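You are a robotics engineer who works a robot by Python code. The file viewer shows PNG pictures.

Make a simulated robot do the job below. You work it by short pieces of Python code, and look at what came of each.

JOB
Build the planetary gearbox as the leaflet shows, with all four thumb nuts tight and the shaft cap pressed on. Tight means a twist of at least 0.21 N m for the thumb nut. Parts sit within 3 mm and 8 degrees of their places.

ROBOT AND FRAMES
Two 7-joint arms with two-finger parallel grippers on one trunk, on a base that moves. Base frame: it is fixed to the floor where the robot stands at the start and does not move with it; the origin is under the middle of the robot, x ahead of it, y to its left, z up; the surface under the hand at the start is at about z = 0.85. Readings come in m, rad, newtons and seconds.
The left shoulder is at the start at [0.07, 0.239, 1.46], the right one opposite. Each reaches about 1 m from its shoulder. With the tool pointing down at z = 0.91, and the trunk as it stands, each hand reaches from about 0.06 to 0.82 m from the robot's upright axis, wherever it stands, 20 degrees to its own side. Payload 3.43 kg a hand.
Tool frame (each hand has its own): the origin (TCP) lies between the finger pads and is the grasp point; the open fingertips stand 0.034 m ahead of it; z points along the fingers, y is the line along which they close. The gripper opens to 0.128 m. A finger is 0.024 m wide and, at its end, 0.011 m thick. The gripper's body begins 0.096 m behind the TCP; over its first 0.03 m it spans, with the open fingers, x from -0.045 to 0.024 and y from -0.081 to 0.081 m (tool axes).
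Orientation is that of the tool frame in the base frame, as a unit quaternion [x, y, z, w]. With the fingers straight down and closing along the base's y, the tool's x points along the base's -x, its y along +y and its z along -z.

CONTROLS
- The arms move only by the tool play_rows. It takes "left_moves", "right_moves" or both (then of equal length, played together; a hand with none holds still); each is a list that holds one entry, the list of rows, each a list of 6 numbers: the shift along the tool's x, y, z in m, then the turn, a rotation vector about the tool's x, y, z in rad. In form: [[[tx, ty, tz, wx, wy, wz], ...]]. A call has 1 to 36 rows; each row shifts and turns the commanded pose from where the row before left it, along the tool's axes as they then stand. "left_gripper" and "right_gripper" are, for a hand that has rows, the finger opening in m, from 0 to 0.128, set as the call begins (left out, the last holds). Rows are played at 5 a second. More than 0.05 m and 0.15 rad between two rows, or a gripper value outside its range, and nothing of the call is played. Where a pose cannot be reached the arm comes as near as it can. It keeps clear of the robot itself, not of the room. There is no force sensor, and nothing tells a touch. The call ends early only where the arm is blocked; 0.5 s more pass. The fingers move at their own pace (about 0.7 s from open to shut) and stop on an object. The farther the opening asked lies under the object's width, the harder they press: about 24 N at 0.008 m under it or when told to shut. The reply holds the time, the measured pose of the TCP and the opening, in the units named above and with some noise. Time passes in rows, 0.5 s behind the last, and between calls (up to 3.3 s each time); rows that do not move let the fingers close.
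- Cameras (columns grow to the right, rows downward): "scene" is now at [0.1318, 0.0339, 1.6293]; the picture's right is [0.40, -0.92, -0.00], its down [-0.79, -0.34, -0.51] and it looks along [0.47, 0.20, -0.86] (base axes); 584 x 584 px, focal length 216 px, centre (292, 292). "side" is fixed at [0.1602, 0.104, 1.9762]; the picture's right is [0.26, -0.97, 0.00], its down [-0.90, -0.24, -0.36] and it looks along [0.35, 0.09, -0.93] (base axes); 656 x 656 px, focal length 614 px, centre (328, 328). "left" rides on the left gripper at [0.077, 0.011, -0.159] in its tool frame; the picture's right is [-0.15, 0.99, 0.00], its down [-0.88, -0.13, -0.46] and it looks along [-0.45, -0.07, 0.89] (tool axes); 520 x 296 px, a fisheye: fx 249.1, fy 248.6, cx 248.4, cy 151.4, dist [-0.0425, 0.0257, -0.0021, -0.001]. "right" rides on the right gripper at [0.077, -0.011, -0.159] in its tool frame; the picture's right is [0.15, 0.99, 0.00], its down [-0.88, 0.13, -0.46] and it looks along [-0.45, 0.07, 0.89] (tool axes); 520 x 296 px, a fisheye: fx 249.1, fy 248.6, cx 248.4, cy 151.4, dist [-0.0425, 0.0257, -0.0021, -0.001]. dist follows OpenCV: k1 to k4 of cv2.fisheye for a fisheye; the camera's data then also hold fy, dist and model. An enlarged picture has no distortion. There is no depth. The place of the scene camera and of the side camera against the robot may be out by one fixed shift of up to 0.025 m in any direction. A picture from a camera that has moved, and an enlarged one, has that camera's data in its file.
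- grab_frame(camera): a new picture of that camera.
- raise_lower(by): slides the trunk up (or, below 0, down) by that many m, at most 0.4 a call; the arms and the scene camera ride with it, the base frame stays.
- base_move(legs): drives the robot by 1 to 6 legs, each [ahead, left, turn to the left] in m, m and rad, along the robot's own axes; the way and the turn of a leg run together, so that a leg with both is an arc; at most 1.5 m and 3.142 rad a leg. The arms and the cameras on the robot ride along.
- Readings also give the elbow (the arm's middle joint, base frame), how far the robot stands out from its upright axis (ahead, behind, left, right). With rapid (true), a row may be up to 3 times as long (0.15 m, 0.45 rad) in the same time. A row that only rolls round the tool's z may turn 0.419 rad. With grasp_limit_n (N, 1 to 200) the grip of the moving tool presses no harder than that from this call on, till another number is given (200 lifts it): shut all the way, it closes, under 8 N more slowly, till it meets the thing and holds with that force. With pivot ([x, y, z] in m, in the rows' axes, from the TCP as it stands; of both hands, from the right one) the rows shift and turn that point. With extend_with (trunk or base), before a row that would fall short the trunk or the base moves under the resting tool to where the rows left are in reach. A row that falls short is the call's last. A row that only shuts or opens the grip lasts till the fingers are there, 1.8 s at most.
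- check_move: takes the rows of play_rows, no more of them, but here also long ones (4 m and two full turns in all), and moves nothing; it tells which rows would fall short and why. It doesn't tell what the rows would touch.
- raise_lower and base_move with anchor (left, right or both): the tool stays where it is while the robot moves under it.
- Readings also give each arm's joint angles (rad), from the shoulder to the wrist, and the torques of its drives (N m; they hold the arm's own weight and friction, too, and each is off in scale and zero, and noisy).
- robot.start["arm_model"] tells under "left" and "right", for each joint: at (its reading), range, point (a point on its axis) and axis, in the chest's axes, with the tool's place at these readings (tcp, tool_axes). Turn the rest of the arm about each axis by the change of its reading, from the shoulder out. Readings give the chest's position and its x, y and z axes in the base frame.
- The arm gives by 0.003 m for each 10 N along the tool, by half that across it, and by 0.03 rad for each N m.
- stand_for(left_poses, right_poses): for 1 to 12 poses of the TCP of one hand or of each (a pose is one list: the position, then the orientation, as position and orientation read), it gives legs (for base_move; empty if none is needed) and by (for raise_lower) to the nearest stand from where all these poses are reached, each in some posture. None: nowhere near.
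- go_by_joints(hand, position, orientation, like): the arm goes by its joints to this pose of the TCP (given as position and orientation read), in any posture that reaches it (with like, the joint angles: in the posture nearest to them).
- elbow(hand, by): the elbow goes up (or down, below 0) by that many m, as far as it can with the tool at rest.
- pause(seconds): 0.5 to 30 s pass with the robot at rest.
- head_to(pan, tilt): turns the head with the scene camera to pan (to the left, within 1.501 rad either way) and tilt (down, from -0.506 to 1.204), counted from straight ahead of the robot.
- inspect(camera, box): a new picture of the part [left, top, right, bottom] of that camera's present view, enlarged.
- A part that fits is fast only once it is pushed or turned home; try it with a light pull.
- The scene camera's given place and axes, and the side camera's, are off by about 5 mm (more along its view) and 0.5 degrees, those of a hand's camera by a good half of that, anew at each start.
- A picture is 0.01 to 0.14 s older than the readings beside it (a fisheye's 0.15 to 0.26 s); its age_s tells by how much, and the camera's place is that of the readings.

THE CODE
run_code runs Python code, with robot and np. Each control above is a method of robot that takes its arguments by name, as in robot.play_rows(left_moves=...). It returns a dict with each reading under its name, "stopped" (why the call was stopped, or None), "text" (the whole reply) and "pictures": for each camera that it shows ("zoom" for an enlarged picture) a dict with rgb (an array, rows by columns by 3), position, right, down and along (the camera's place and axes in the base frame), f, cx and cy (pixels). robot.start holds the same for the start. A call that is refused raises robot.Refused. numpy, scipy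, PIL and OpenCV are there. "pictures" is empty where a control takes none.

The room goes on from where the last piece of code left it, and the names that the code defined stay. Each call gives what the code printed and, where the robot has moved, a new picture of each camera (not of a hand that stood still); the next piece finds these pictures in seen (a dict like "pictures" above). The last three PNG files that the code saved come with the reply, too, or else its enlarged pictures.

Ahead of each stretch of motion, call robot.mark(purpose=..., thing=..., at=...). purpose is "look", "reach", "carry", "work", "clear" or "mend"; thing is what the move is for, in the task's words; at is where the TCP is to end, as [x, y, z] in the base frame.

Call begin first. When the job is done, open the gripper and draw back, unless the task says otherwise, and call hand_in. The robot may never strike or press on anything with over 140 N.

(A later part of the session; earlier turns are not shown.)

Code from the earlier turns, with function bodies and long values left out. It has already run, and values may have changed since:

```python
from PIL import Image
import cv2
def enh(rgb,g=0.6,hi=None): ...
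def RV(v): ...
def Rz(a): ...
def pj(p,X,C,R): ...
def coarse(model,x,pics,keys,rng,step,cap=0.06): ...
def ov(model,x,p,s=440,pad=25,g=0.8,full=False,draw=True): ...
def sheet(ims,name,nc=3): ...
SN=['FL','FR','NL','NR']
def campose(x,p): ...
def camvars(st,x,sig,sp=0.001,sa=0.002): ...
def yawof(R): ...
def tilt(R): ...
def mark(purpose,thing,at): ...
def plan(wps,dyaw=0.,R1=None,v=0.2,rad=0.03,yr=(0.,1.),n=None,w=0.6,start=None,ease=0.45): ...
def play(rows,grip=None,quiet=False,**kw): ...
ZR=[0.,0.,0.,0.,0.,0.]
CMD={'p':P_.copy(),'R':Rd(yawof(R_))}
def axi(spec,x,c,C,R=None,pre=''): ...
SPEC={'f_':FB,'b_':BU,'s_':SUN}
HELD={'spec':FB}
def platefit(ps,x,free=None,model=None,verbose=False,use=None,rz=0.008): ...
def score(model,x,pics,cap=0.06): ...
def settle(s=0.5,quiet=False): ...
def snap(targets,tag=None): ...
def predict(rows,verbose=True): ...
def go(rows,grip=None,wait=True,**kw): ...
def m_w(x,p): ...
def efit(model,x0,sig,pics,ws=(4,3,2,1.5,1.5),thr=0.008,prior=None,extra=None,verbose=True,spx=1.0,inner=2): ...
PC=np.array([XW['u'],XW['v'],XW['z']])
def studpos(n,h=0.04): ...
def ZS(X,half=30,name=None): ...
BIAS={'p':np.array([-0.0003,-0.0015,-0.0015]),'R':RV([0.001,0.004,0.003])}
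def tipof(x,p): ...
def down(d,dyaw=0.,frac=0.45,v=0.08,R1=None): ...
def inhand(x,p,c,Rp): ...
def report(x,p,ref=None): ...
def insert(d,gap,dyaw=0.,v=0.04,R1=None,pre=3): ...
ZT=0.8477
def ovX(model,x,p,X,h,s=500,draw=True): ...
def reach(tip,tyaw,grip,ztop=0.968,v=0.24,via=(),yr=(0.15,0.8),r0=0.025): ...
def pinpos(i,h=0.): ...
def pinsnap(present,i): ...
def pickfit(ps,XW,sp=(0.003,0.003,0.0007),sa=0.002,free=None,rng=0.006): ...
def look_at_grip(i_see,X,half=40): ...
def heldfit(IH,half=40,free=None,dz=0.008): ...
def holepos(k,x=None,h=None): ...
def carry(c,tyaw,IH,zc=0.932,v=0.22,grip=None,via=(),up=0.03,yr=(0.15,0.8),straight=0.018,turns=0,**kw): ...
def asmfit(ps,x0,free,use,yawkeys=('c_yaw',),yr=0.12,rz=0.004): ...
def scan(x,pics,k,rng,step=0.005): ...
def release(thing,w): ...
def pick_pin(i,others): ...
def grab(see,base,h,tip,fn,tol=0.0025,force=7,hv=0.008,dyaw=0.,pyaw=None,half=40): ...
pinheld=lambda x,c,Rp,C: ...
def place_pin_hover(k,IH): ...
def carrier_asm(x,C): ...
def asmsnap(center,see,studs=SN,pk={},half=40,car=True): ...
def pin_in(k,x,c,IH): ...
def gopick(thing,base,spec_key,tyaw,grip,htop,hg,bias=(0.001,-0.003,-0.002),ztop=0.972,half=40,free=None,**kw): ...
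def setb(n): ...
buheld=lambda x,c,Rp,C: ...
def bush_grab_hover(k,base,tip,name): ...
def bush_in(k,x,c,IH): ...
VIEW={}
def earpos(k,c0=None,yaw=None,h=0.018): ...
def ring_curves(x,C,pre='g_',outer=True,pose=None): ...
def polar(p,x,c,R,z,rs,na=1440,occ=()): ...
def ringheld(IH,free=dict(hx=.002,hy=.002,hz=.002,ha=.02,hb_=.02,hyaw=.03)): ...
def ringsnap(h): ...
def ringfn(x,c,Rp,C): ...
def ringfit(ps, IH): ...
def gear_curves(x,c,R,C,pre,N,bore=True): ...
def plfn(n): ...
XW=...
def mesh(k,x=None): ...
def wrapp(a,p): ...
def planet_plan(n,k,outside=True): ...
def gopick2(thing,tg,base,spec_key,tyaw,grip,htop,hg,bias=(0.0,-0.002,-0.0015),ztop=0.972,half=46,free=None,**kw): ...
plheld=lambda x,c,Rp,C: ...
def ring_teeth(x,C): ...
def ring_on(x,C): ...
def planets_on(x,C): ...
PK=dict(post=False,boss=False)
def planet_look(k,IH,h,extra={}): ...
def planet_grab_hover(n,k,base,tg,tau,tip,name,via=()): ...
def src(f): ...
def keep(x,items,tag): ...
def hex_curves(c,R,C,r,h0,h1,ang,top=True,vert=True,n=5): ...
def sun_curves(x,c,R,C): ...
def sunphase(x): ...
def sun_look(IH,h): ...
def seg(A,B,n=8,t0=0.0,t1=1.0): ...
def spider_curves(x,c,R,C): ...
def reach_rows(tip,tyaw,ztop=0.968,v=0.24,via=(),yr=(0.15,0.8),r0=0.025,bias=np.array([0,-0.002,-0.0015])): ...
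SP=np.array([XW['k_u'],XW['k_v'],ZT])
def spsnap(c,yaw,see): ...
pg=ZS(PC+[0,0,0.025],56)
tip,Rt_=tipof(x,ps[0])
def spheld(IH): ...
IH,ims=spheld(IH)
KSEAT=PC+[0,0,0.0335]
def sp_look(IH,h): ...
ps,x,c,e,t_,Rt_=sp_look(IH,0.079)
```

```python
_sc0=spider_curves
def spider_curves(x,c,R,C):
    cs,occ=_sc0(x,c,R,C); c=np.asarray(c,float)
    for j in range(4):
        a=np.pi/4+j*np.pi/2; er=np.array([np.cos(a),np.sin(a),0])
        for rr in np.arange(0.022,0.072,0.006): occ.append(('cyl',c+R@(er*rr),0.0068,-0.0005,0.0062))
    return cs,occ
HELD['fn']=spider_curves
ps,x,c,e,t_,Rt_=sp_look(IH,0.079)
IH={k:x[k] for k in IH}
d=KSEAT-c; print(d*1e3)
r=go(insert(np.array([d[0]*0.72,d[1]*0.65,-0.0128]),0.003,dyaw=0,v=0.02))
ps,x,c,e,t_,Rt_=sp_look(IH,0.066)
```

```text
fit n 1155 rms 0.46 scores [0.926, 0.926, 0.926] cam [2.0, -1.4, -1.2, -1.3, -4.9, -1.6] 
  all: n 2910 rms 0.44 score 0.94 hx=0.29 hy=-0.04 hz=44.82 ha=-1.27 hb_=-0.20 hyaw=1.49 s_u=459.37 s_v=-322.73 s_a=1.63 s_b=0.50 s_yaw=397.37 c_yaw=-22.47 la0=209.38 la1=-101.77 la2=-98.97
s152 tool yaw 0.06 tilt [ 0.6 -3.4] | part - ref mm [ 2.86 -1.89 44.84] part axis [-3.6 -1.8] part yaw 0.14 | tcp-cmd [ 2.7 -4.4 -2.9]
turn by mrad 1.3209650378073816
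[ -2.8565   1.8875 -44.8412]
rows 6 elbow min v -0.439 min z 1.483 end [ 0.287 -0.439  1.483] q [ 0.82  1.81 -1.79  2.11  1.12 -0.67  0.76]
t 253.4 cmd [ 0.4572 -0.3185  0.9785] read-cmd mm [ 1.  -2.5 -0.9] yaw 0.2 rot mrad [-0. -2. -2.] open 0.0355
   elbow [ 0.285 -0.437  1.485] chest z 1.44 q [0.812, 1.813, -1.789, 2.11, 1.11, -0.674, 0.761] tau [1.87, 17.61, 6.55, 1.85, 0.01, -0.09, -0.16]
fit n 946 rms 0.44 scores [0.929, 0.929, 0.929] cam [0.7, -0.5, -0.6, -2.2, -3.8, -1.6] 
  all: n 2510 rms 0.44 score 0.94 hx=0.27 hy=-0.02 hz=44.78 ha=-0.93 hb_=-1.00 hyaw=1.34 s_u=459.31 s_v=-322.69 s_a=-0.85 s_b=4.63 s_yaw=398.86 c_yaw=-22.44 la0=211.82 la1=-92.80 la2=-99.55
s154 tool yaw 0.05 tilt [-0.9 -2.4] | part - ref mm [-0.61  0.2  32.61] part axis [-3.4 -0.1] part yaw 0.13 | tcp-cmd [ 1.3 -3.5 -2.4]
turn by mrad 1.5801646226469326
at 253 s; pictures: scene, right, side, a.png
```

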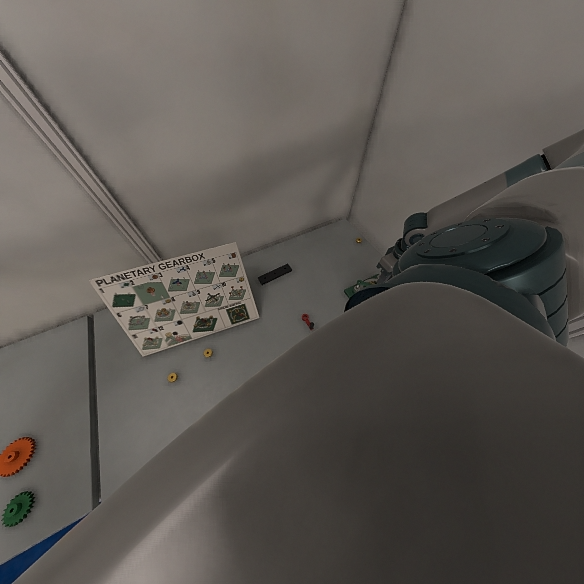

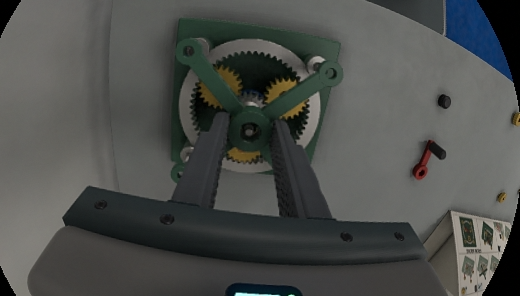

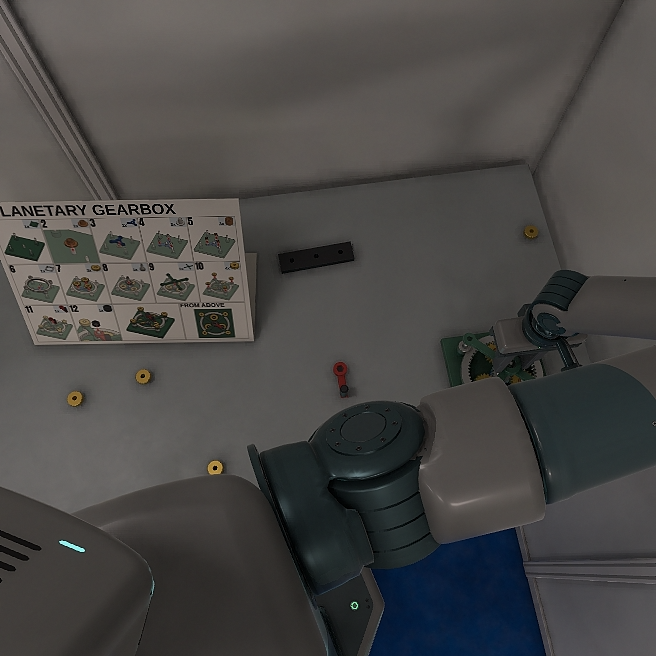

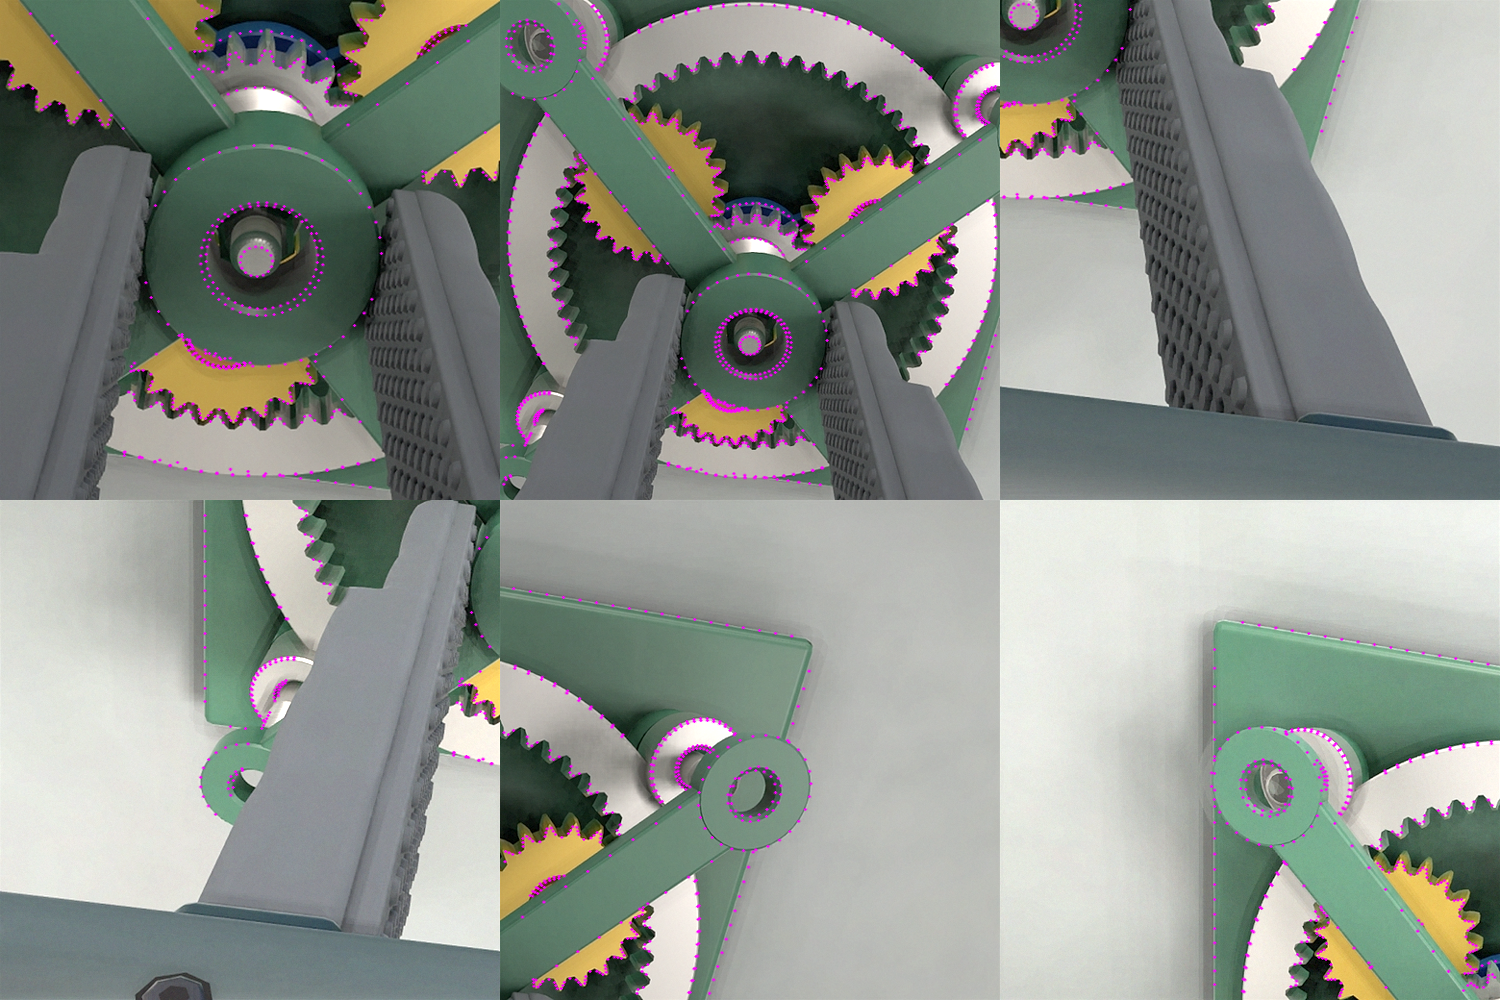

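```python
IH={k:x[k] for k in IH}
r=go(insert(np.array([0.0008,-0.0004,-0.0326]),0.003,dyaw=0.001,v=0.02,pre=2))
ps,x,c,e,t_,Rt_=sp_look(IH,0.034)
```

```text
rows 10 elbow min v -0.439 min z 1.463 end [ 0.308 -0.438  1.463] q [ 0.8   1.74 -1.84  2.05  1.05 -0.62  0.82]
t 256.3 cmd [ 0.458  -0.3189  0.9459] read-cmd mm [ 0.5 -2.5 -1.1] yaw 0.2 rot mrad [-1. -6. -5.] open 0.0355
   elbow [ 0.309 -0.436  1.465] chest z 1.44 q [0.792, 1.745, -1.836, 2.054, 1.038, -0.616, 0.831] tau [1.75, 17.63, 5.29, 3.02, 0.26, 0.01, -0.09]
fit n 1107 rms 0.52 scores [0.879, 0.879, 0.878] cam [0.5, -0.3, -0.4, -1.4, -6.4, -2.0] 
  all: n 3237 rms 0.50 score 0.90 hx=0.52 hy=0.00 hz=44.87 ha=-3.91 hb_=18.87 hyaw=4.37 s_u=459.33 s_v=-322.55 s_a=1.87 s_b=-3.13 s_yaw=397.00 c_yaw=-24.40 la0=211.01 la1=-79.44 la2=-100.24
s156 tool yaw 0.06 tilt [ 0.2 -6.6] | part - ref mm [0.25 0.08 0.46] part axis [12.3 -4.1] part yaw 0.31 | tcp-cmd [ 1.5 -3.3 -1.9]
turn by mrad -1.569277018195714
at 256 s; pictures: scene, right, side, a.png
```

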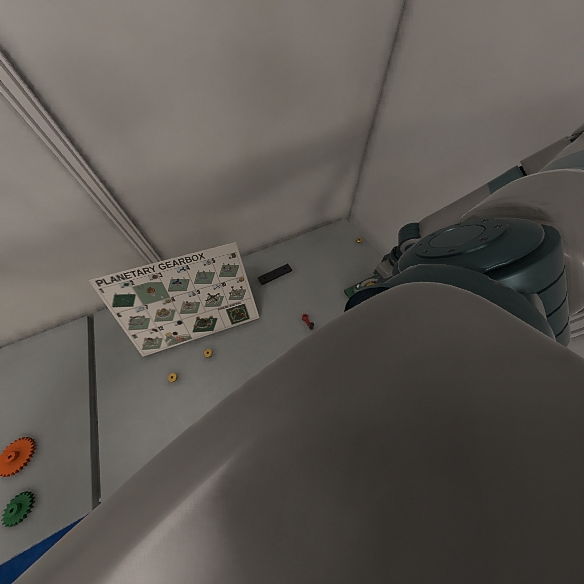

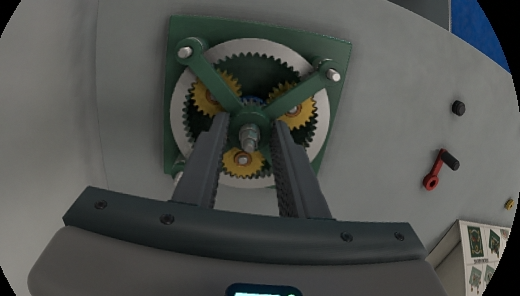

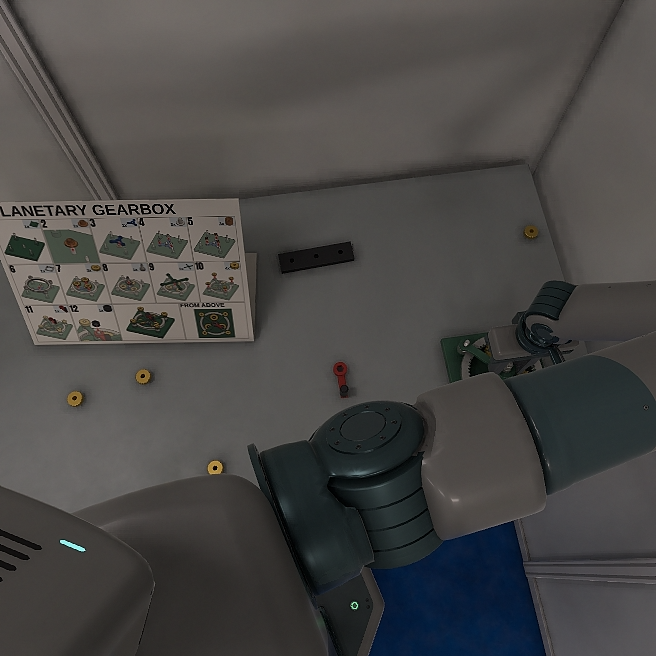

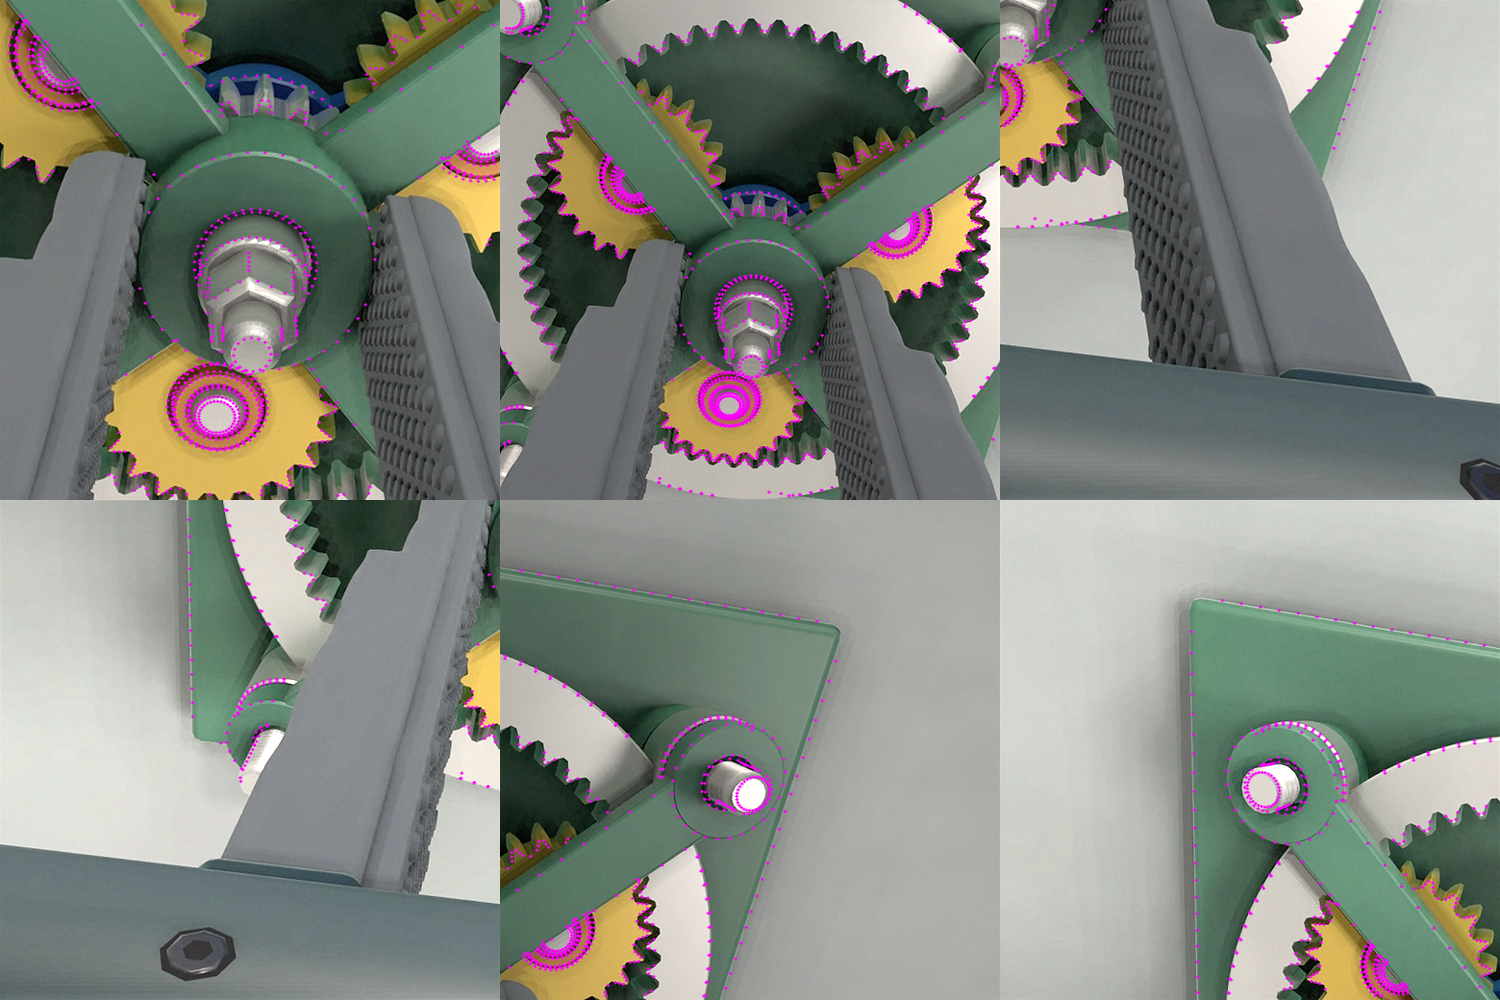

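```python
for k in ('c_yaw','la2','la0','la1','s_yaw','s_u','s_v'): XW[k]=x[k]
r=release('spider',0.045); settle(quiet=True)
XW.update(k_u=PC[0],k_v=PC[1],k_z=KSEAT[2],k_yaw=XW['yaw'],k_a=0.,k_b=0.)
SPEC['K']=lambda x,C: spider_curves(x,[x['k_u'],x['k_v'],x['k_z']],RV([x['k_a'],x['k_b'],0])@Rz(x['k_yaw']),C)
ps=snap([(PC+[0,0,0.046],45),(PC+[0,0,0.016],68)]+[(studpos(n,0.04),36) for n in SN])
for p in ps: p['see']=['P','G','L','A','S','K']; p['pk']=PK
x=platefit(ps[2:],XW,None,model=m_w,rz=0.002,use=ps[2:]); st=ps[0]['stop']; sig={}; pr=dict(x); camvars(st,pr,sig,0.004,0.005)
free=dict(k_u=.001,k_v=.001,k_z=.002,k_a=.01,k_b=.01,k_yaw=.01,s_u=.0004,s_v=.0004,s_a=.005,s_b=.005,s_z=.001,s_yaw=.02,c_yaw=.01,la0=.03,la1=.03,la2=.03)
sig.update(free); x=efit(m_w,x,sig,ps,ws=(3,2,1.5),prior=pr,verbose=False)
print('  all: n',x['_n'],'rms %.2f'%x['_rms'],'score %.2f'%score(m_w,x,ps),' '.join('%s=%.2f'%(k,x[k]*1e3) for k in free))
sheet([ov(m_w,x,ps[4],700,full=True,draw=False),ov(m_w,x,ps[5],700,full=True,draw=False)],'a.png')
sheet([cv2.resize(enh(VIEW[k]['rgb'],0.8),(500,500),interpolation=cv2.INTER_CUBIC) for k in ('nut2_c','nut2_f','nut3_b','nut4_b','nut3_c','nut1_e')],'b.png')
```

```text
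fit n 494 rms 0.55 scores [0.835, 0.832, 0.806] cam [2.8, 0.4, 0.4, 3.0, 6.1, -3.4] 
  all: n 2714 rms 0.51 score 0.90 k_u=458.97 k_v=-322.33 k_z=898.72 k_a=5.30 k_b=-6.73 k_yaw=3.67 s_u=459.12 s_v=-322.60 s_a=3.13 s_b=-6.94 s_z=881.40 s_yaw=394.80 c_yaw=-26.17 la0=210.40 la1=-83.74 la2=-99.93
at 258 s; pictures: scene, right, side, a.png, b.png
```

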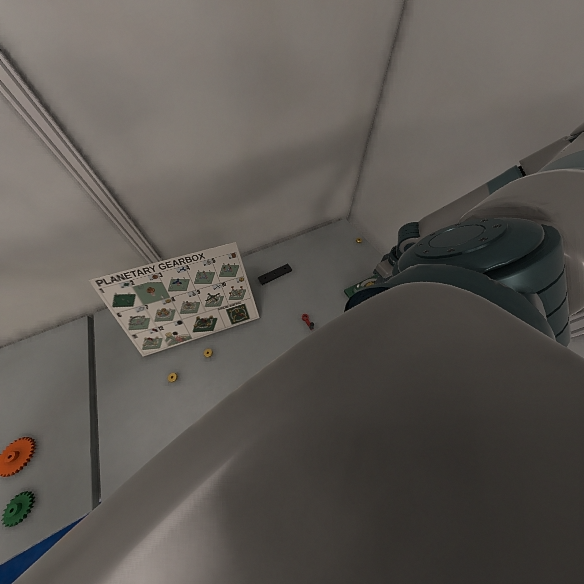

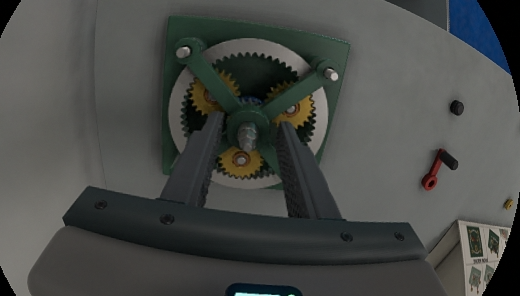

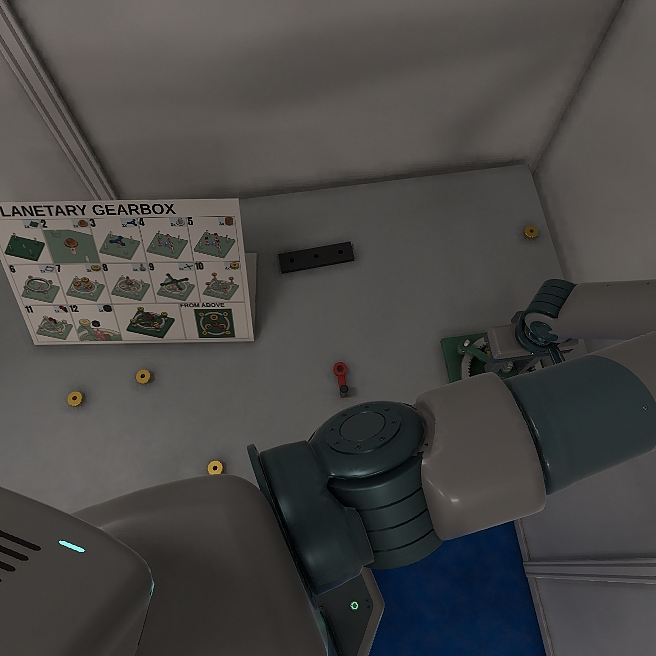

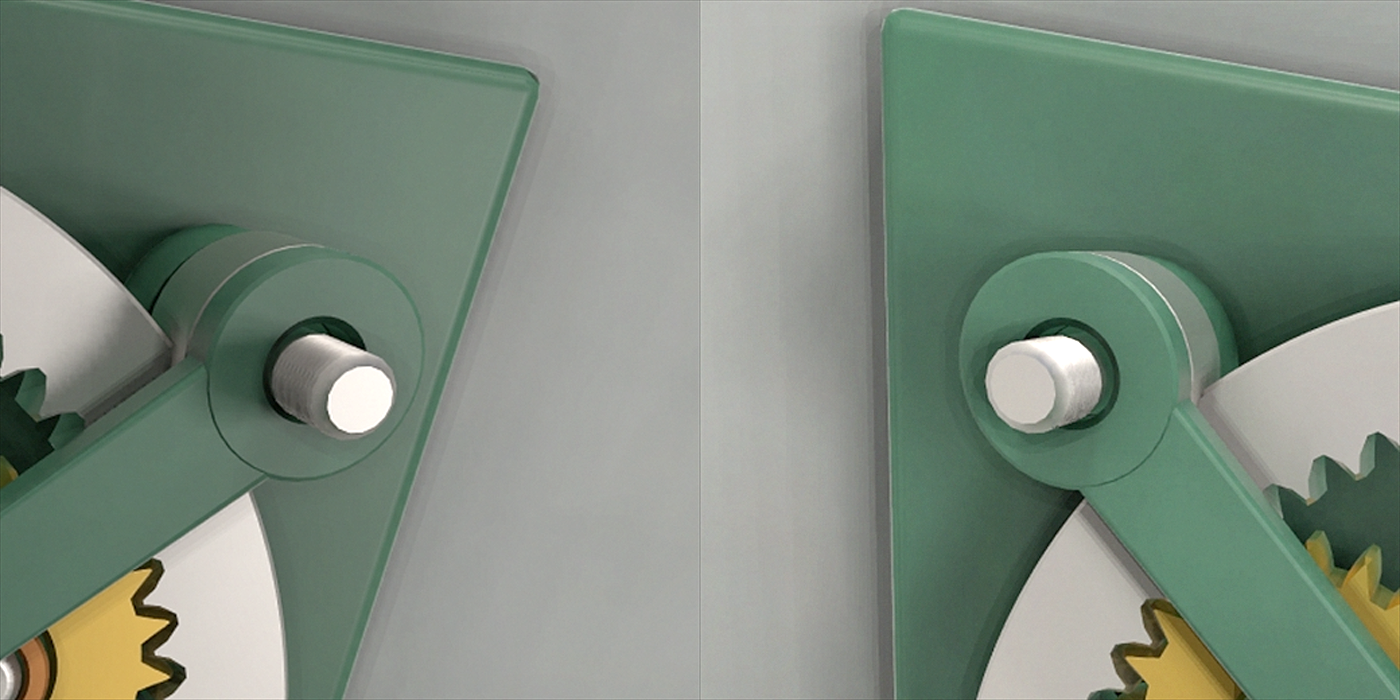

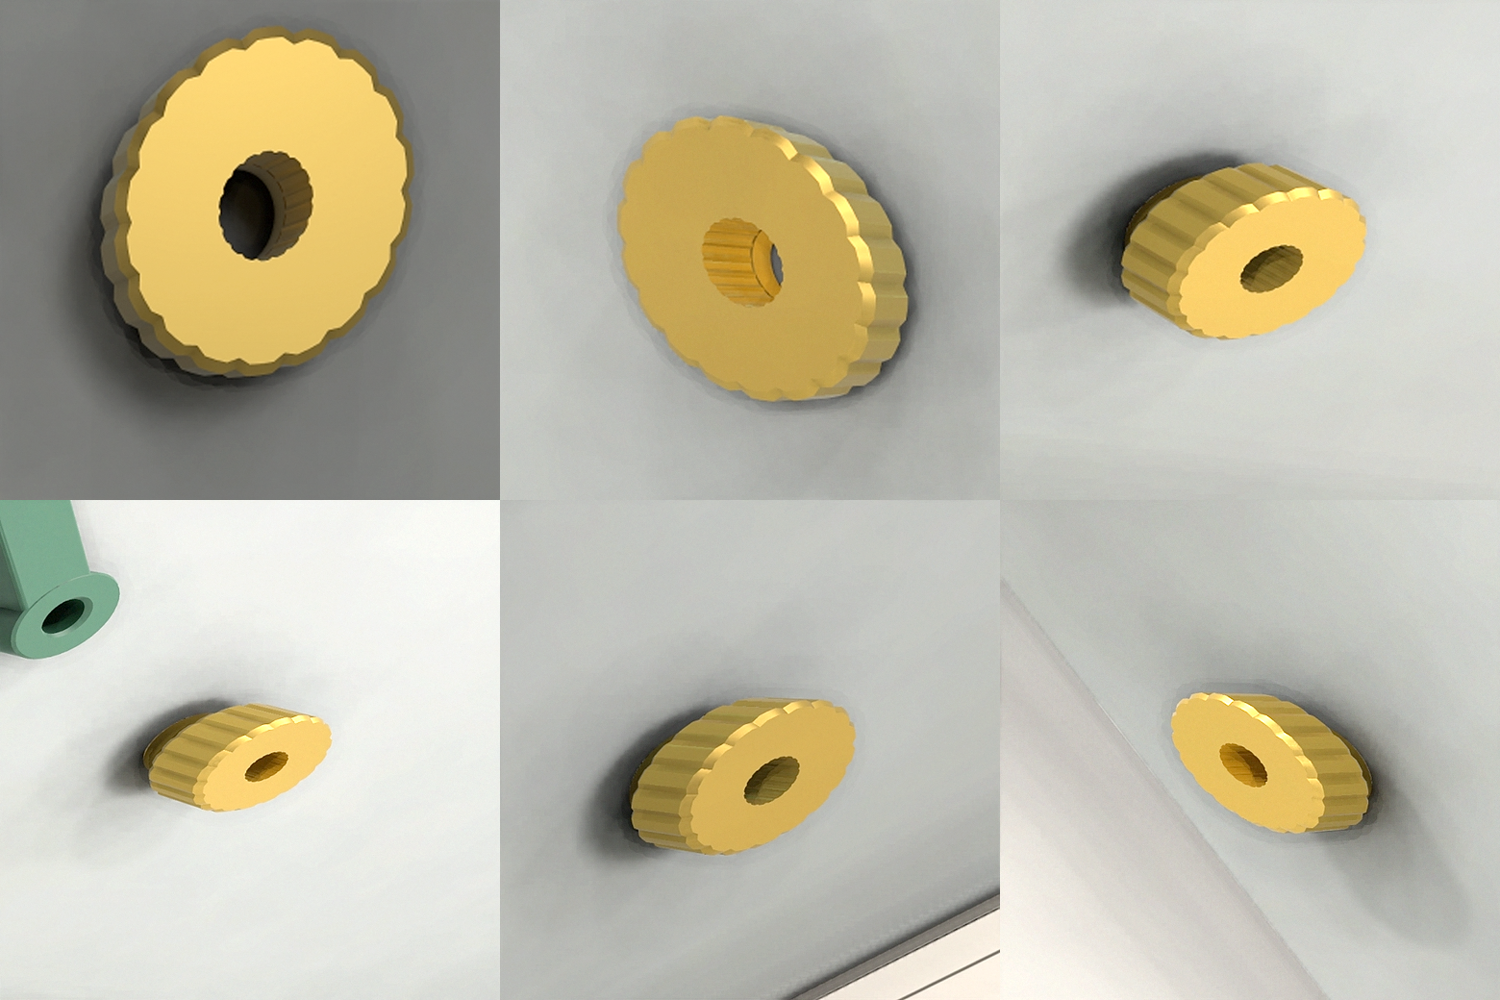

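```python
NL_=20; TN=2*np.pi/NL_
def nut_curves(x,c,R,C):
    c=np.asarray(c,float); a=np.arange(NL_)*TN; P=[];T=[]
    def pt(r,b): return np.stack([r*np.cos(a+b),r*np.sin(a+b),0*a+x['n_h']],1)
    V=[pt(x['n_rn'],-TN/2),pt(x['n_rl'],-TN/5),pt(x['n_rl'],TN/5),pt(x['n_rn'],TN/2)]
    for A,B in zip(V[:-1],V[1:]): P.append((A+B)/2); T.append((B-A)/np.linalg.norm(B-A,axis=1)[:,None])
    cs=[(c+np.vstack(P)@R.T,np.vstack(T)@R.T)]
    a_,occ=axi([('c','ri','h',28),('o',0.0143,0.0,('h',-0.0015))],x,c,C,R,'n_'); return cs+a_,occ
for n in ('n1','n2','n3','n4'):
    SPEC[n]=(lambda n: lambda x,C: nut_curves(x,[x[n+'_u'],x[n+'_v'],x.get(n+'_z',x['zt'])],RV([x.get(n+'_a',0),x.get(n+'_b',0),0])@Rz(x[n+'_yaw']),C))(n)
XW.update(n_h=0.014,n_rn=0.0134,n_rl=0.0141,n_ri=0.0043,n1_u=0.7534,n1_v=-0.464,n2_u=0.3665,n2_v=0.2131,n3_u=0.5541,n3_v=0.3337,n4_u=0.5297,n4_v=0.4595,n1_yaw=0.,n2_yaw=0.,n3_yaw=0.,n4_yaw=0.)
pp=[]; y=dict(XW); sig={}
def addv(p,n,st,sp=0.0015,sa=0.002):
    q=dict(p); q['see']=[n]; q['stop']=st; q['open']=0.045; pp.append(q); camvars(st,y,sig,sp,sa); return q
for n in ('n1','n2','n3','n4'):
    q=addv(ZS([XW[n+'_u'],XW[n+'_v'],ZT+0.01],12),n,'ws',0.0003,0.0003)
    y=coarse(m_w,y,[q],[n+'_u',n+'_v'],[.003,.003],[.0002,.0002]); y=scan(y,[q],n+'_yaw',TN/2,0.01)
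y0=dict(y)
for i,(k,n) in enumerate([('nut2_c','n2'),('nut2_f','n2'),('nut3_b','n3'),('nut4_b','n4'),('nut3_c','n3'),('nut1_e','n1')]):
    st='w%d'%i; q=addv(VIEW[k],n,st); camvars(st,y0,{})
    y=coarse(m_w,y,[q],[st+'_x',st+'_z' if i>1 else st+'_y'],[.005,.005],[.0002,.0002])
sig.update(n_h=.001,n_rn=.0005,n_rl=.0005,n_ri=.0004,**{n+s:v for n in ('n1','n2','n3','n4') for s,v in (('_u',.002),('_v',.002),('_yaw',.05))})
y=efit(m_w,y,sig,pp,ws=(5,4,3,2),prior=y0,verbose=False); print({k:round(y[k]*1e3,2) for k in sig if k[0]=='n'},y['_rms'])
sheet([ov(m_w,y,q,400,pad=20) for q in pp],'a.png',4)
```

```text
{'n_h': 14.08, 'n_rn': 14.0, 'n_rl': 13.97, 'n_ri': 4.28, 'n1_u': 753.44, 'n1_v': -464.57, 'n1_yaw': -37.01, 'n2_u': 366.77, 'n2_v': 212.82, 'n2_yaw': 73.06, 'n3_u': 554.46, 'n3_v': 333.53, 'n3_yaw': 112.73, 'n4_u': 529.54, 'n4_v': 459.26, 'n4_yaw': -67.57} 0.5817413203341535
at 258 s; pictures: a.png
```

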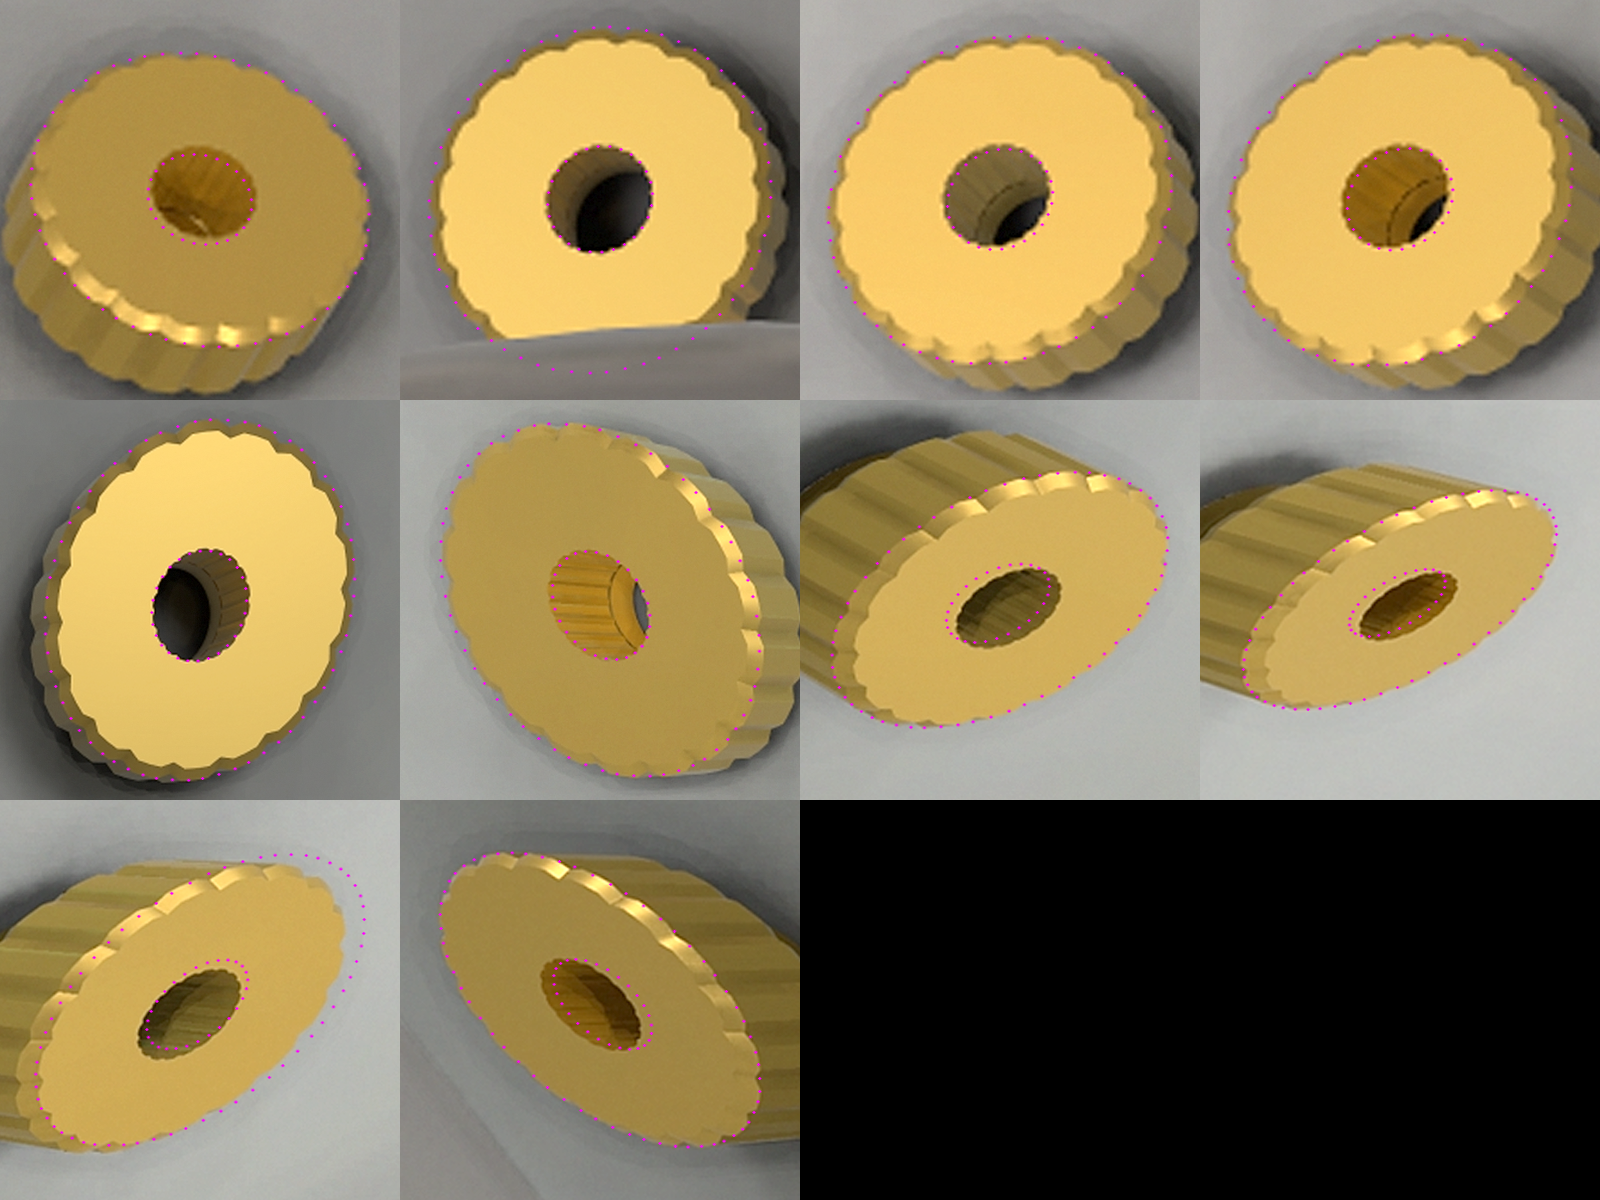

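```python
from scipy import ndimage as ndi
q=pp[4]; C_,R_=campose(y,q); ph=np.linspace(0,2*np.pi,720,endpoint=False); rr=np.linspace(0.011,0.015,200)
X=np.stack([y['n2_u']+rr[:,None]*np.cos(ph),y['n2_v']+rr[:,None]*np.sin(ph),ZT+y['n_h']+0*rr[:,None]*ph],-1).reshape(-1,3)
uv=np.array([pj(q,a,C_,R_) for a in X[::1]]) if False else pj(q,X,C_,R_)
I=ndi.map_coordinates(q['rgb'][...,0].astype(float),[uv[:,1],uv[:,0]],order=1).reshape(200,720)
ed=rr[np.argmin(np.diff(ndi.gaussian_filter1d(I,3,axis=0),axis=0),0)]
F=np.abs(np.fft.rfft(ed-ed.mean())); print(np.argsort(-F)[:6],ed.mean(),np.percentile(ed,[3,50,97]))
Image.fromarray(np.clip(I,0,255).astype(np.uint8)).resize((1440,400)).save('a.png')
```

```text
[18  1 36 17 19 35] 0.012931295365717476 [0.0125 0.0129 0.0133]
at 258 s; pictures: a.png
```

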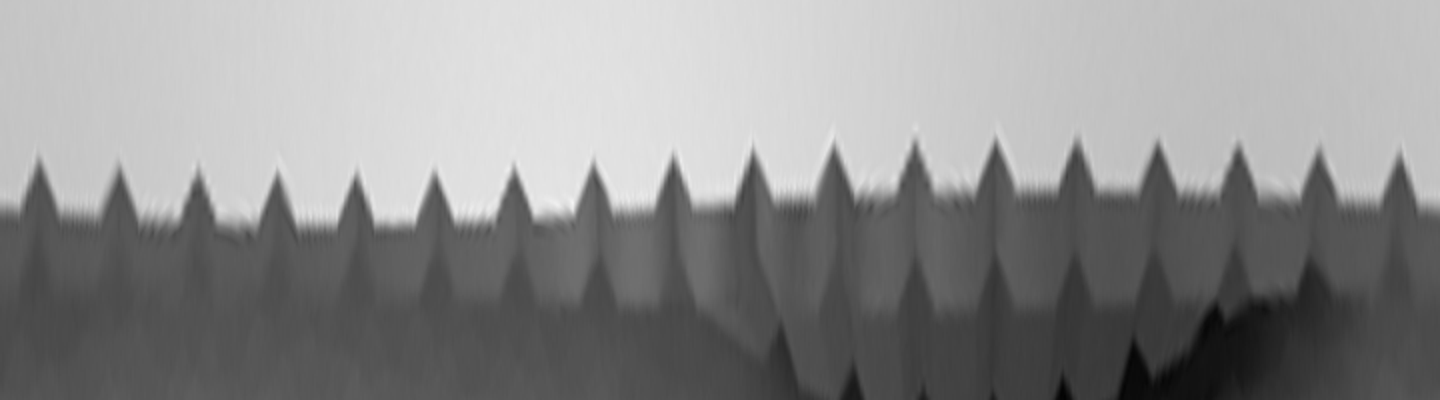

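```python
NL_=18; TN=2*np.pi/NL_
def nut_curves(x,c,R,C):
    c=np.asarray(c,float); a=np.arange(NL_)*TN; P=[];T=[]
    for dr,dh in ((0,0),(x['n_dr'],-x['n_dh'])):
        def pt(r,b): return np.stack([(r+dr)*np.cos(a+b),(r+dr)*np.sin(a+b),0*a+x['n_h']+dh],1)
        V=[pt(x['n_rn'],-TN/2),pt(x['n_rl'],-TN/4),pt(x['n_rl'],0),pt(x['n_rl'],TN/4),pt(x['n_rn'],TN/2)]
        for A,B in zip(V[:-1],V[1:]): P.append((A+B)/2); T.append((B-A)/np.linalg.norm(B-A,axis=1)[:,None])
    cs=[(c+np.vstack(P)@R.T,np.vstack(T)@R.T)]
    a_,occ=axi([('c','ri','h',28),('o',0.0126,0.0,('h',-0.0002)),('o',0.0134,0.004,('h',-0.0016))],x,c,C,R,'n_'); return cs+a_,occ
for d_ in (y,y0): d_.update(n_rl=0.0131,n_rn=0.0125,n_dr=0.0009,n_dh=0.0009,n_h=0.014)
for n in ('n1','n2','n3','n4'):
    qs=[q for q in pp if q['see']==[n]]
    y=coarse(m_w,y,qs[:1],[n+'_u',n+'_v'],[.001,.001],[.0001,.0001]); y=scan(y,qs[:1],n+'_yaw',TN/2,0.01); y0[n+'_yaw']=y[n+'_yaw']
for i,q in enumerate(pp[4:]):
    st=q['stop']; y=coarse(m_w,y,[q],[st+'_x',st+'_z' if i>1 else st+'_y'],[.003,.003],[.0001,.0001])
sig.update(n_dr=.0002,n_dh=.0002)
y=efit(m_w,y,sig,pp,ws=(3,2,1.5),prior=y0,verbose=False); print({k:round(y[k]*1e3,2) for k in sig if k[0]=='n'},y['_rms'])
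sheet([ov(m_w,y,q,400,pad=20) for q in pp],'a.png',4)
N1=np.array([y['n1_u'],y['n1_v'],ZT])
for yw in (0,180):
    rows=reach_rows(N1+[0,0,0.026],np.radians(yw),ztop=0.997,r0=0.025,yr=(0.1,0.85)); print(yw); predict(rows); print('   ',robot.check_move(right_moves=[rows])['text'][:420])
```

```text
{'n_h': 14.74, 'n_rn': 12.5, 'n_rl': 13.03, 'n_ri': 4.32, 'n1_u': 753.66, 'n1_v': -464.76, 'n1_yaw': 13.55, 'n2_u': 366.65, 'n2_v': 212.83, 'n2_yaw': -17.88, 'n3_u': 554.6, 'n3_v': 333.68, 'n3_yaw': 77.07, 'n4_u': 529.65, 'n4_v': 459.46, 'n4_yaw': 19.98, 'n_dr': 0.97, 'n_dh': 1.04} 0.3345591494938289
0
rows 12 elbow min v -0.439 min z 1.308 end [ 0.487 -0.336  1.308] q [ 0.87  1.14 -1.46  0.62  1.87 -1.03 -0.35]
    every row is in reach
180
rows 34 elbow min v -0.439 min z 1.346 end [ 0.461 -0.367  1.346] q [ 0.92  1.27 -1.44  1.03  1.54 -1.03 -2.97]
    right hand would fall short: row 27, 28, 29, 30, 33 (row 27: joint 7 at its end (1 is at the shoulder); short by 0.01 m and 0.105 rad; another posture of the arm reaches the last pose; with extend_with the robot looks for a place from which the rows are in reach)
at 258 s; pictures: scene, side, a.png
```

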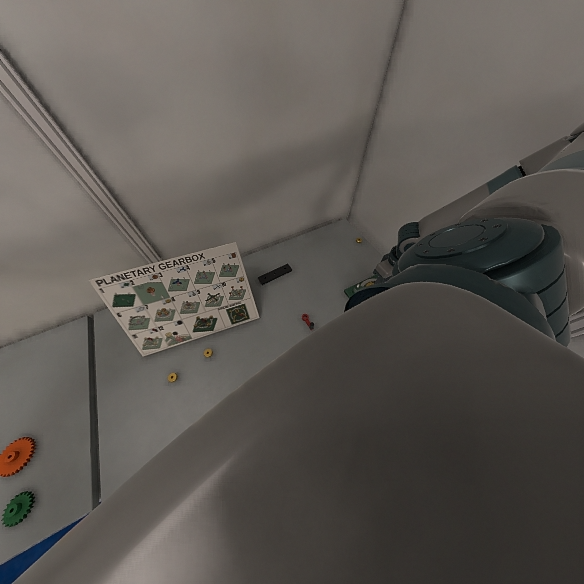

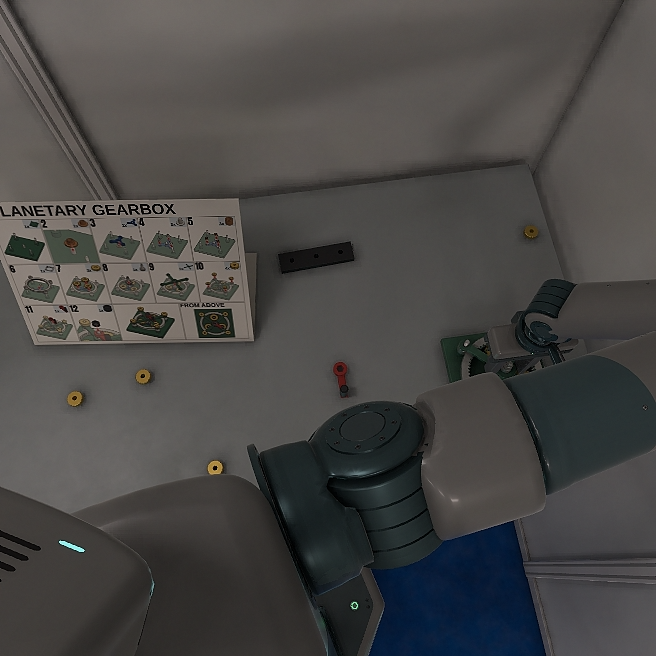

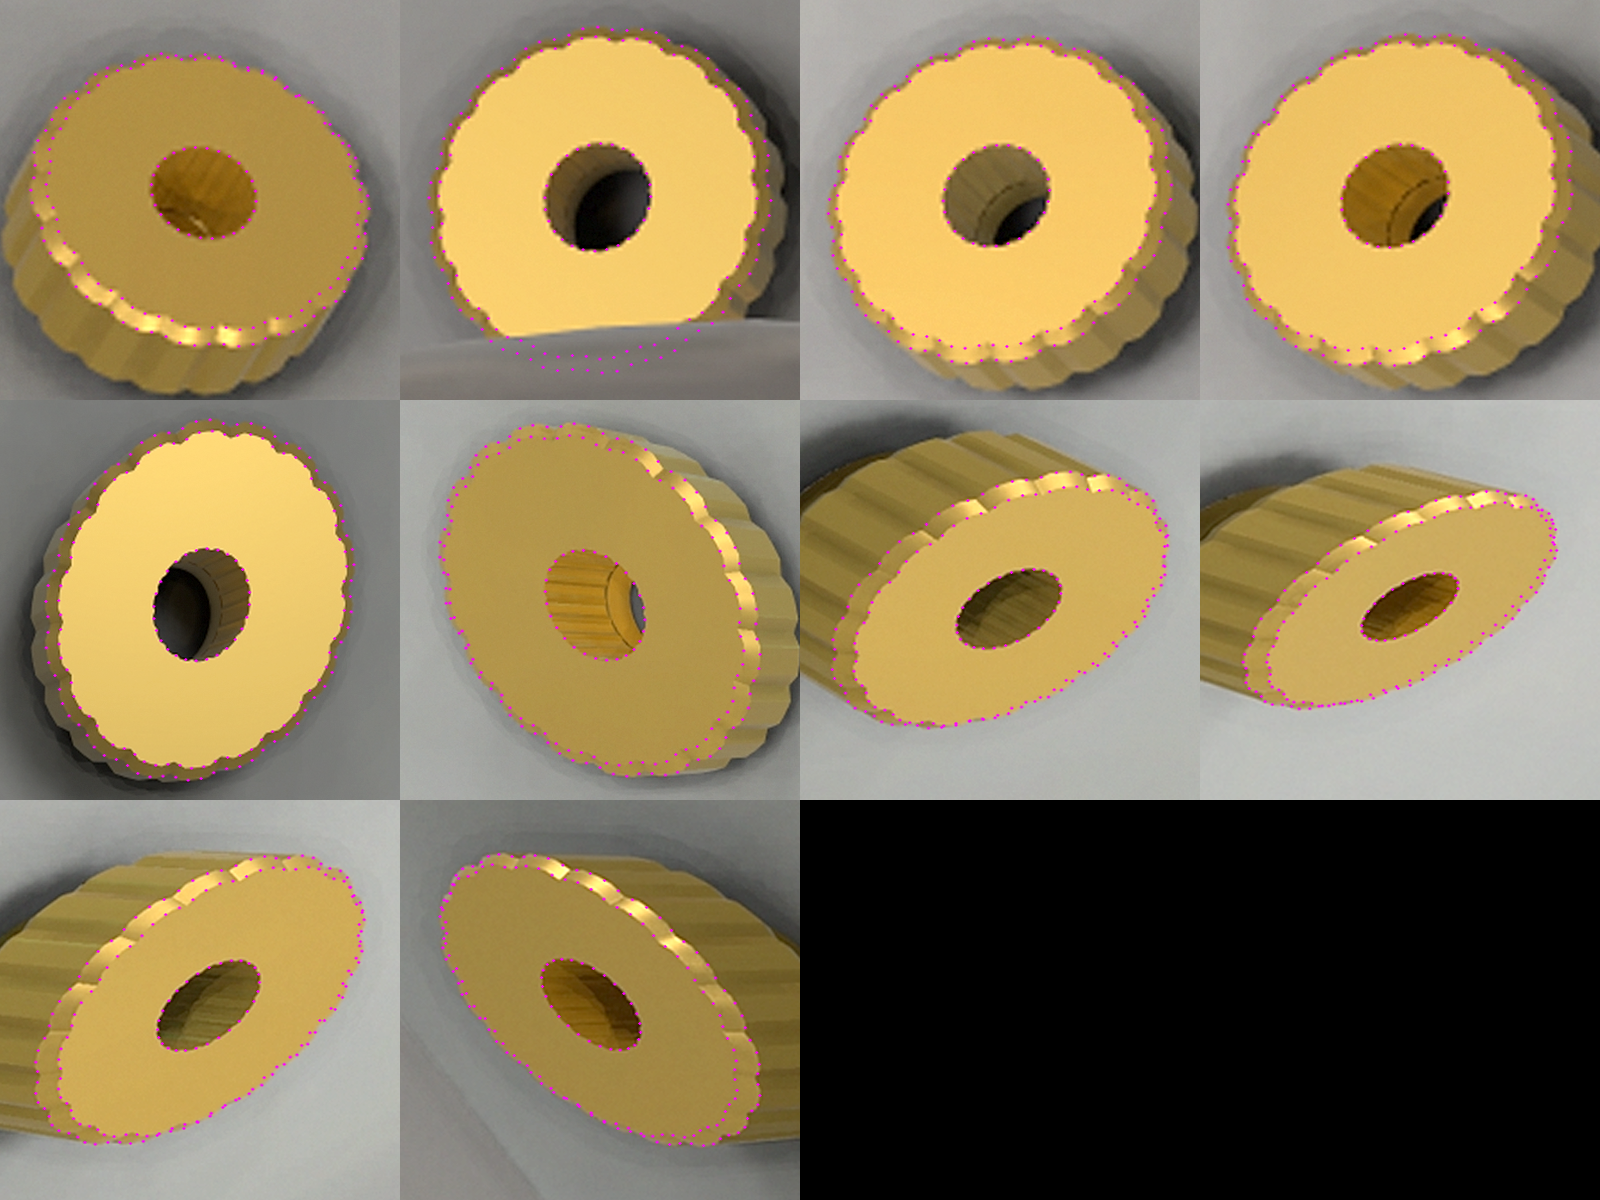

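```python
for k in y:
    if k[:2] in ('n_','n1','n2','n3','n4'): XW[k]=y[k]
XW['n_h']=0.0149
N1=np.array([XW['n1_u'],XW['n1_v'],ZT])
mark('reach','thumb nut 1',N1+[0,0,0.039])
BIAS['p']=np.array([0,-0.002,-0.0015]); BIAS['R']=RV([0.001,0.002,0.0])
r=reach(N1+[0,0,0.027],0.,None,ztop=0.997,r0=0.025)
def nut_pick_look(n,rng=0.006):
    base=np.array([XW[n+'_u'],XW[n+'_v'],ZT]); ps=snap([(base+[0,0,0.012],36)]); ps[0]['see']=[n]
    x=pickfit(ps,XW,sp=(.003,.003,.002),sa=0.003,free={n+'_yaw':0.03},rng=rng); tip,Rt_=tipof(x,ps[0]); print('tip - part',(tip-base)*1e3,'tilt',tilt(Rt_)*1e3)
    BIAS['p']=tip+[0,0,0.034]-CMD['p']; sheet([ov(m_w,x,ps[0],600,pad=40)],'a.png'); return base,ps,x,tip
base,ps,x,tip=nut_pick_look('n1')
```

```text
rows 12 elbow min v -0.439 min z 1.309 end [ 0.487 -0.337  1.309] q [ 0.87  1.14 -1.46  0.63  1.87 -1.04 -0.35]
t 261.9 cmd [ 0.7537 -0.4628  0.9102] read-cmd mm [ 0.7 -2.5 -0.3] yaw -0.0 rot mrad [ 3.  4. -1.] open 0.0455
Traceback (most recent call last):
  File "code122", line 7, in <module>
    r=reach(N1+[0,0,0.027],0.,None,ztop=0.997,r0=0.025)
  File "code56", line 6, in reach
    return go(plan(wp,dyaw=tyaw-yawof(CMD['R']),v=v,rad=[min(r0,(zt-c0[2])*0.6)]+[0.06]*len(via)+[min(0.07,(zt-e[2])*0.9)],yr=yr,w=0.72),grip)
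  File "code41", line 21, in go
    if wait: r=settle()
               ~~~~~~^^
  File "code39", line 4, in settle
    if not quiet: rep(r)
                  ~~~^^^
TypeError: 'numpy.ndarray' object is not callable
at 262 s; pictures: scene, right, side
```

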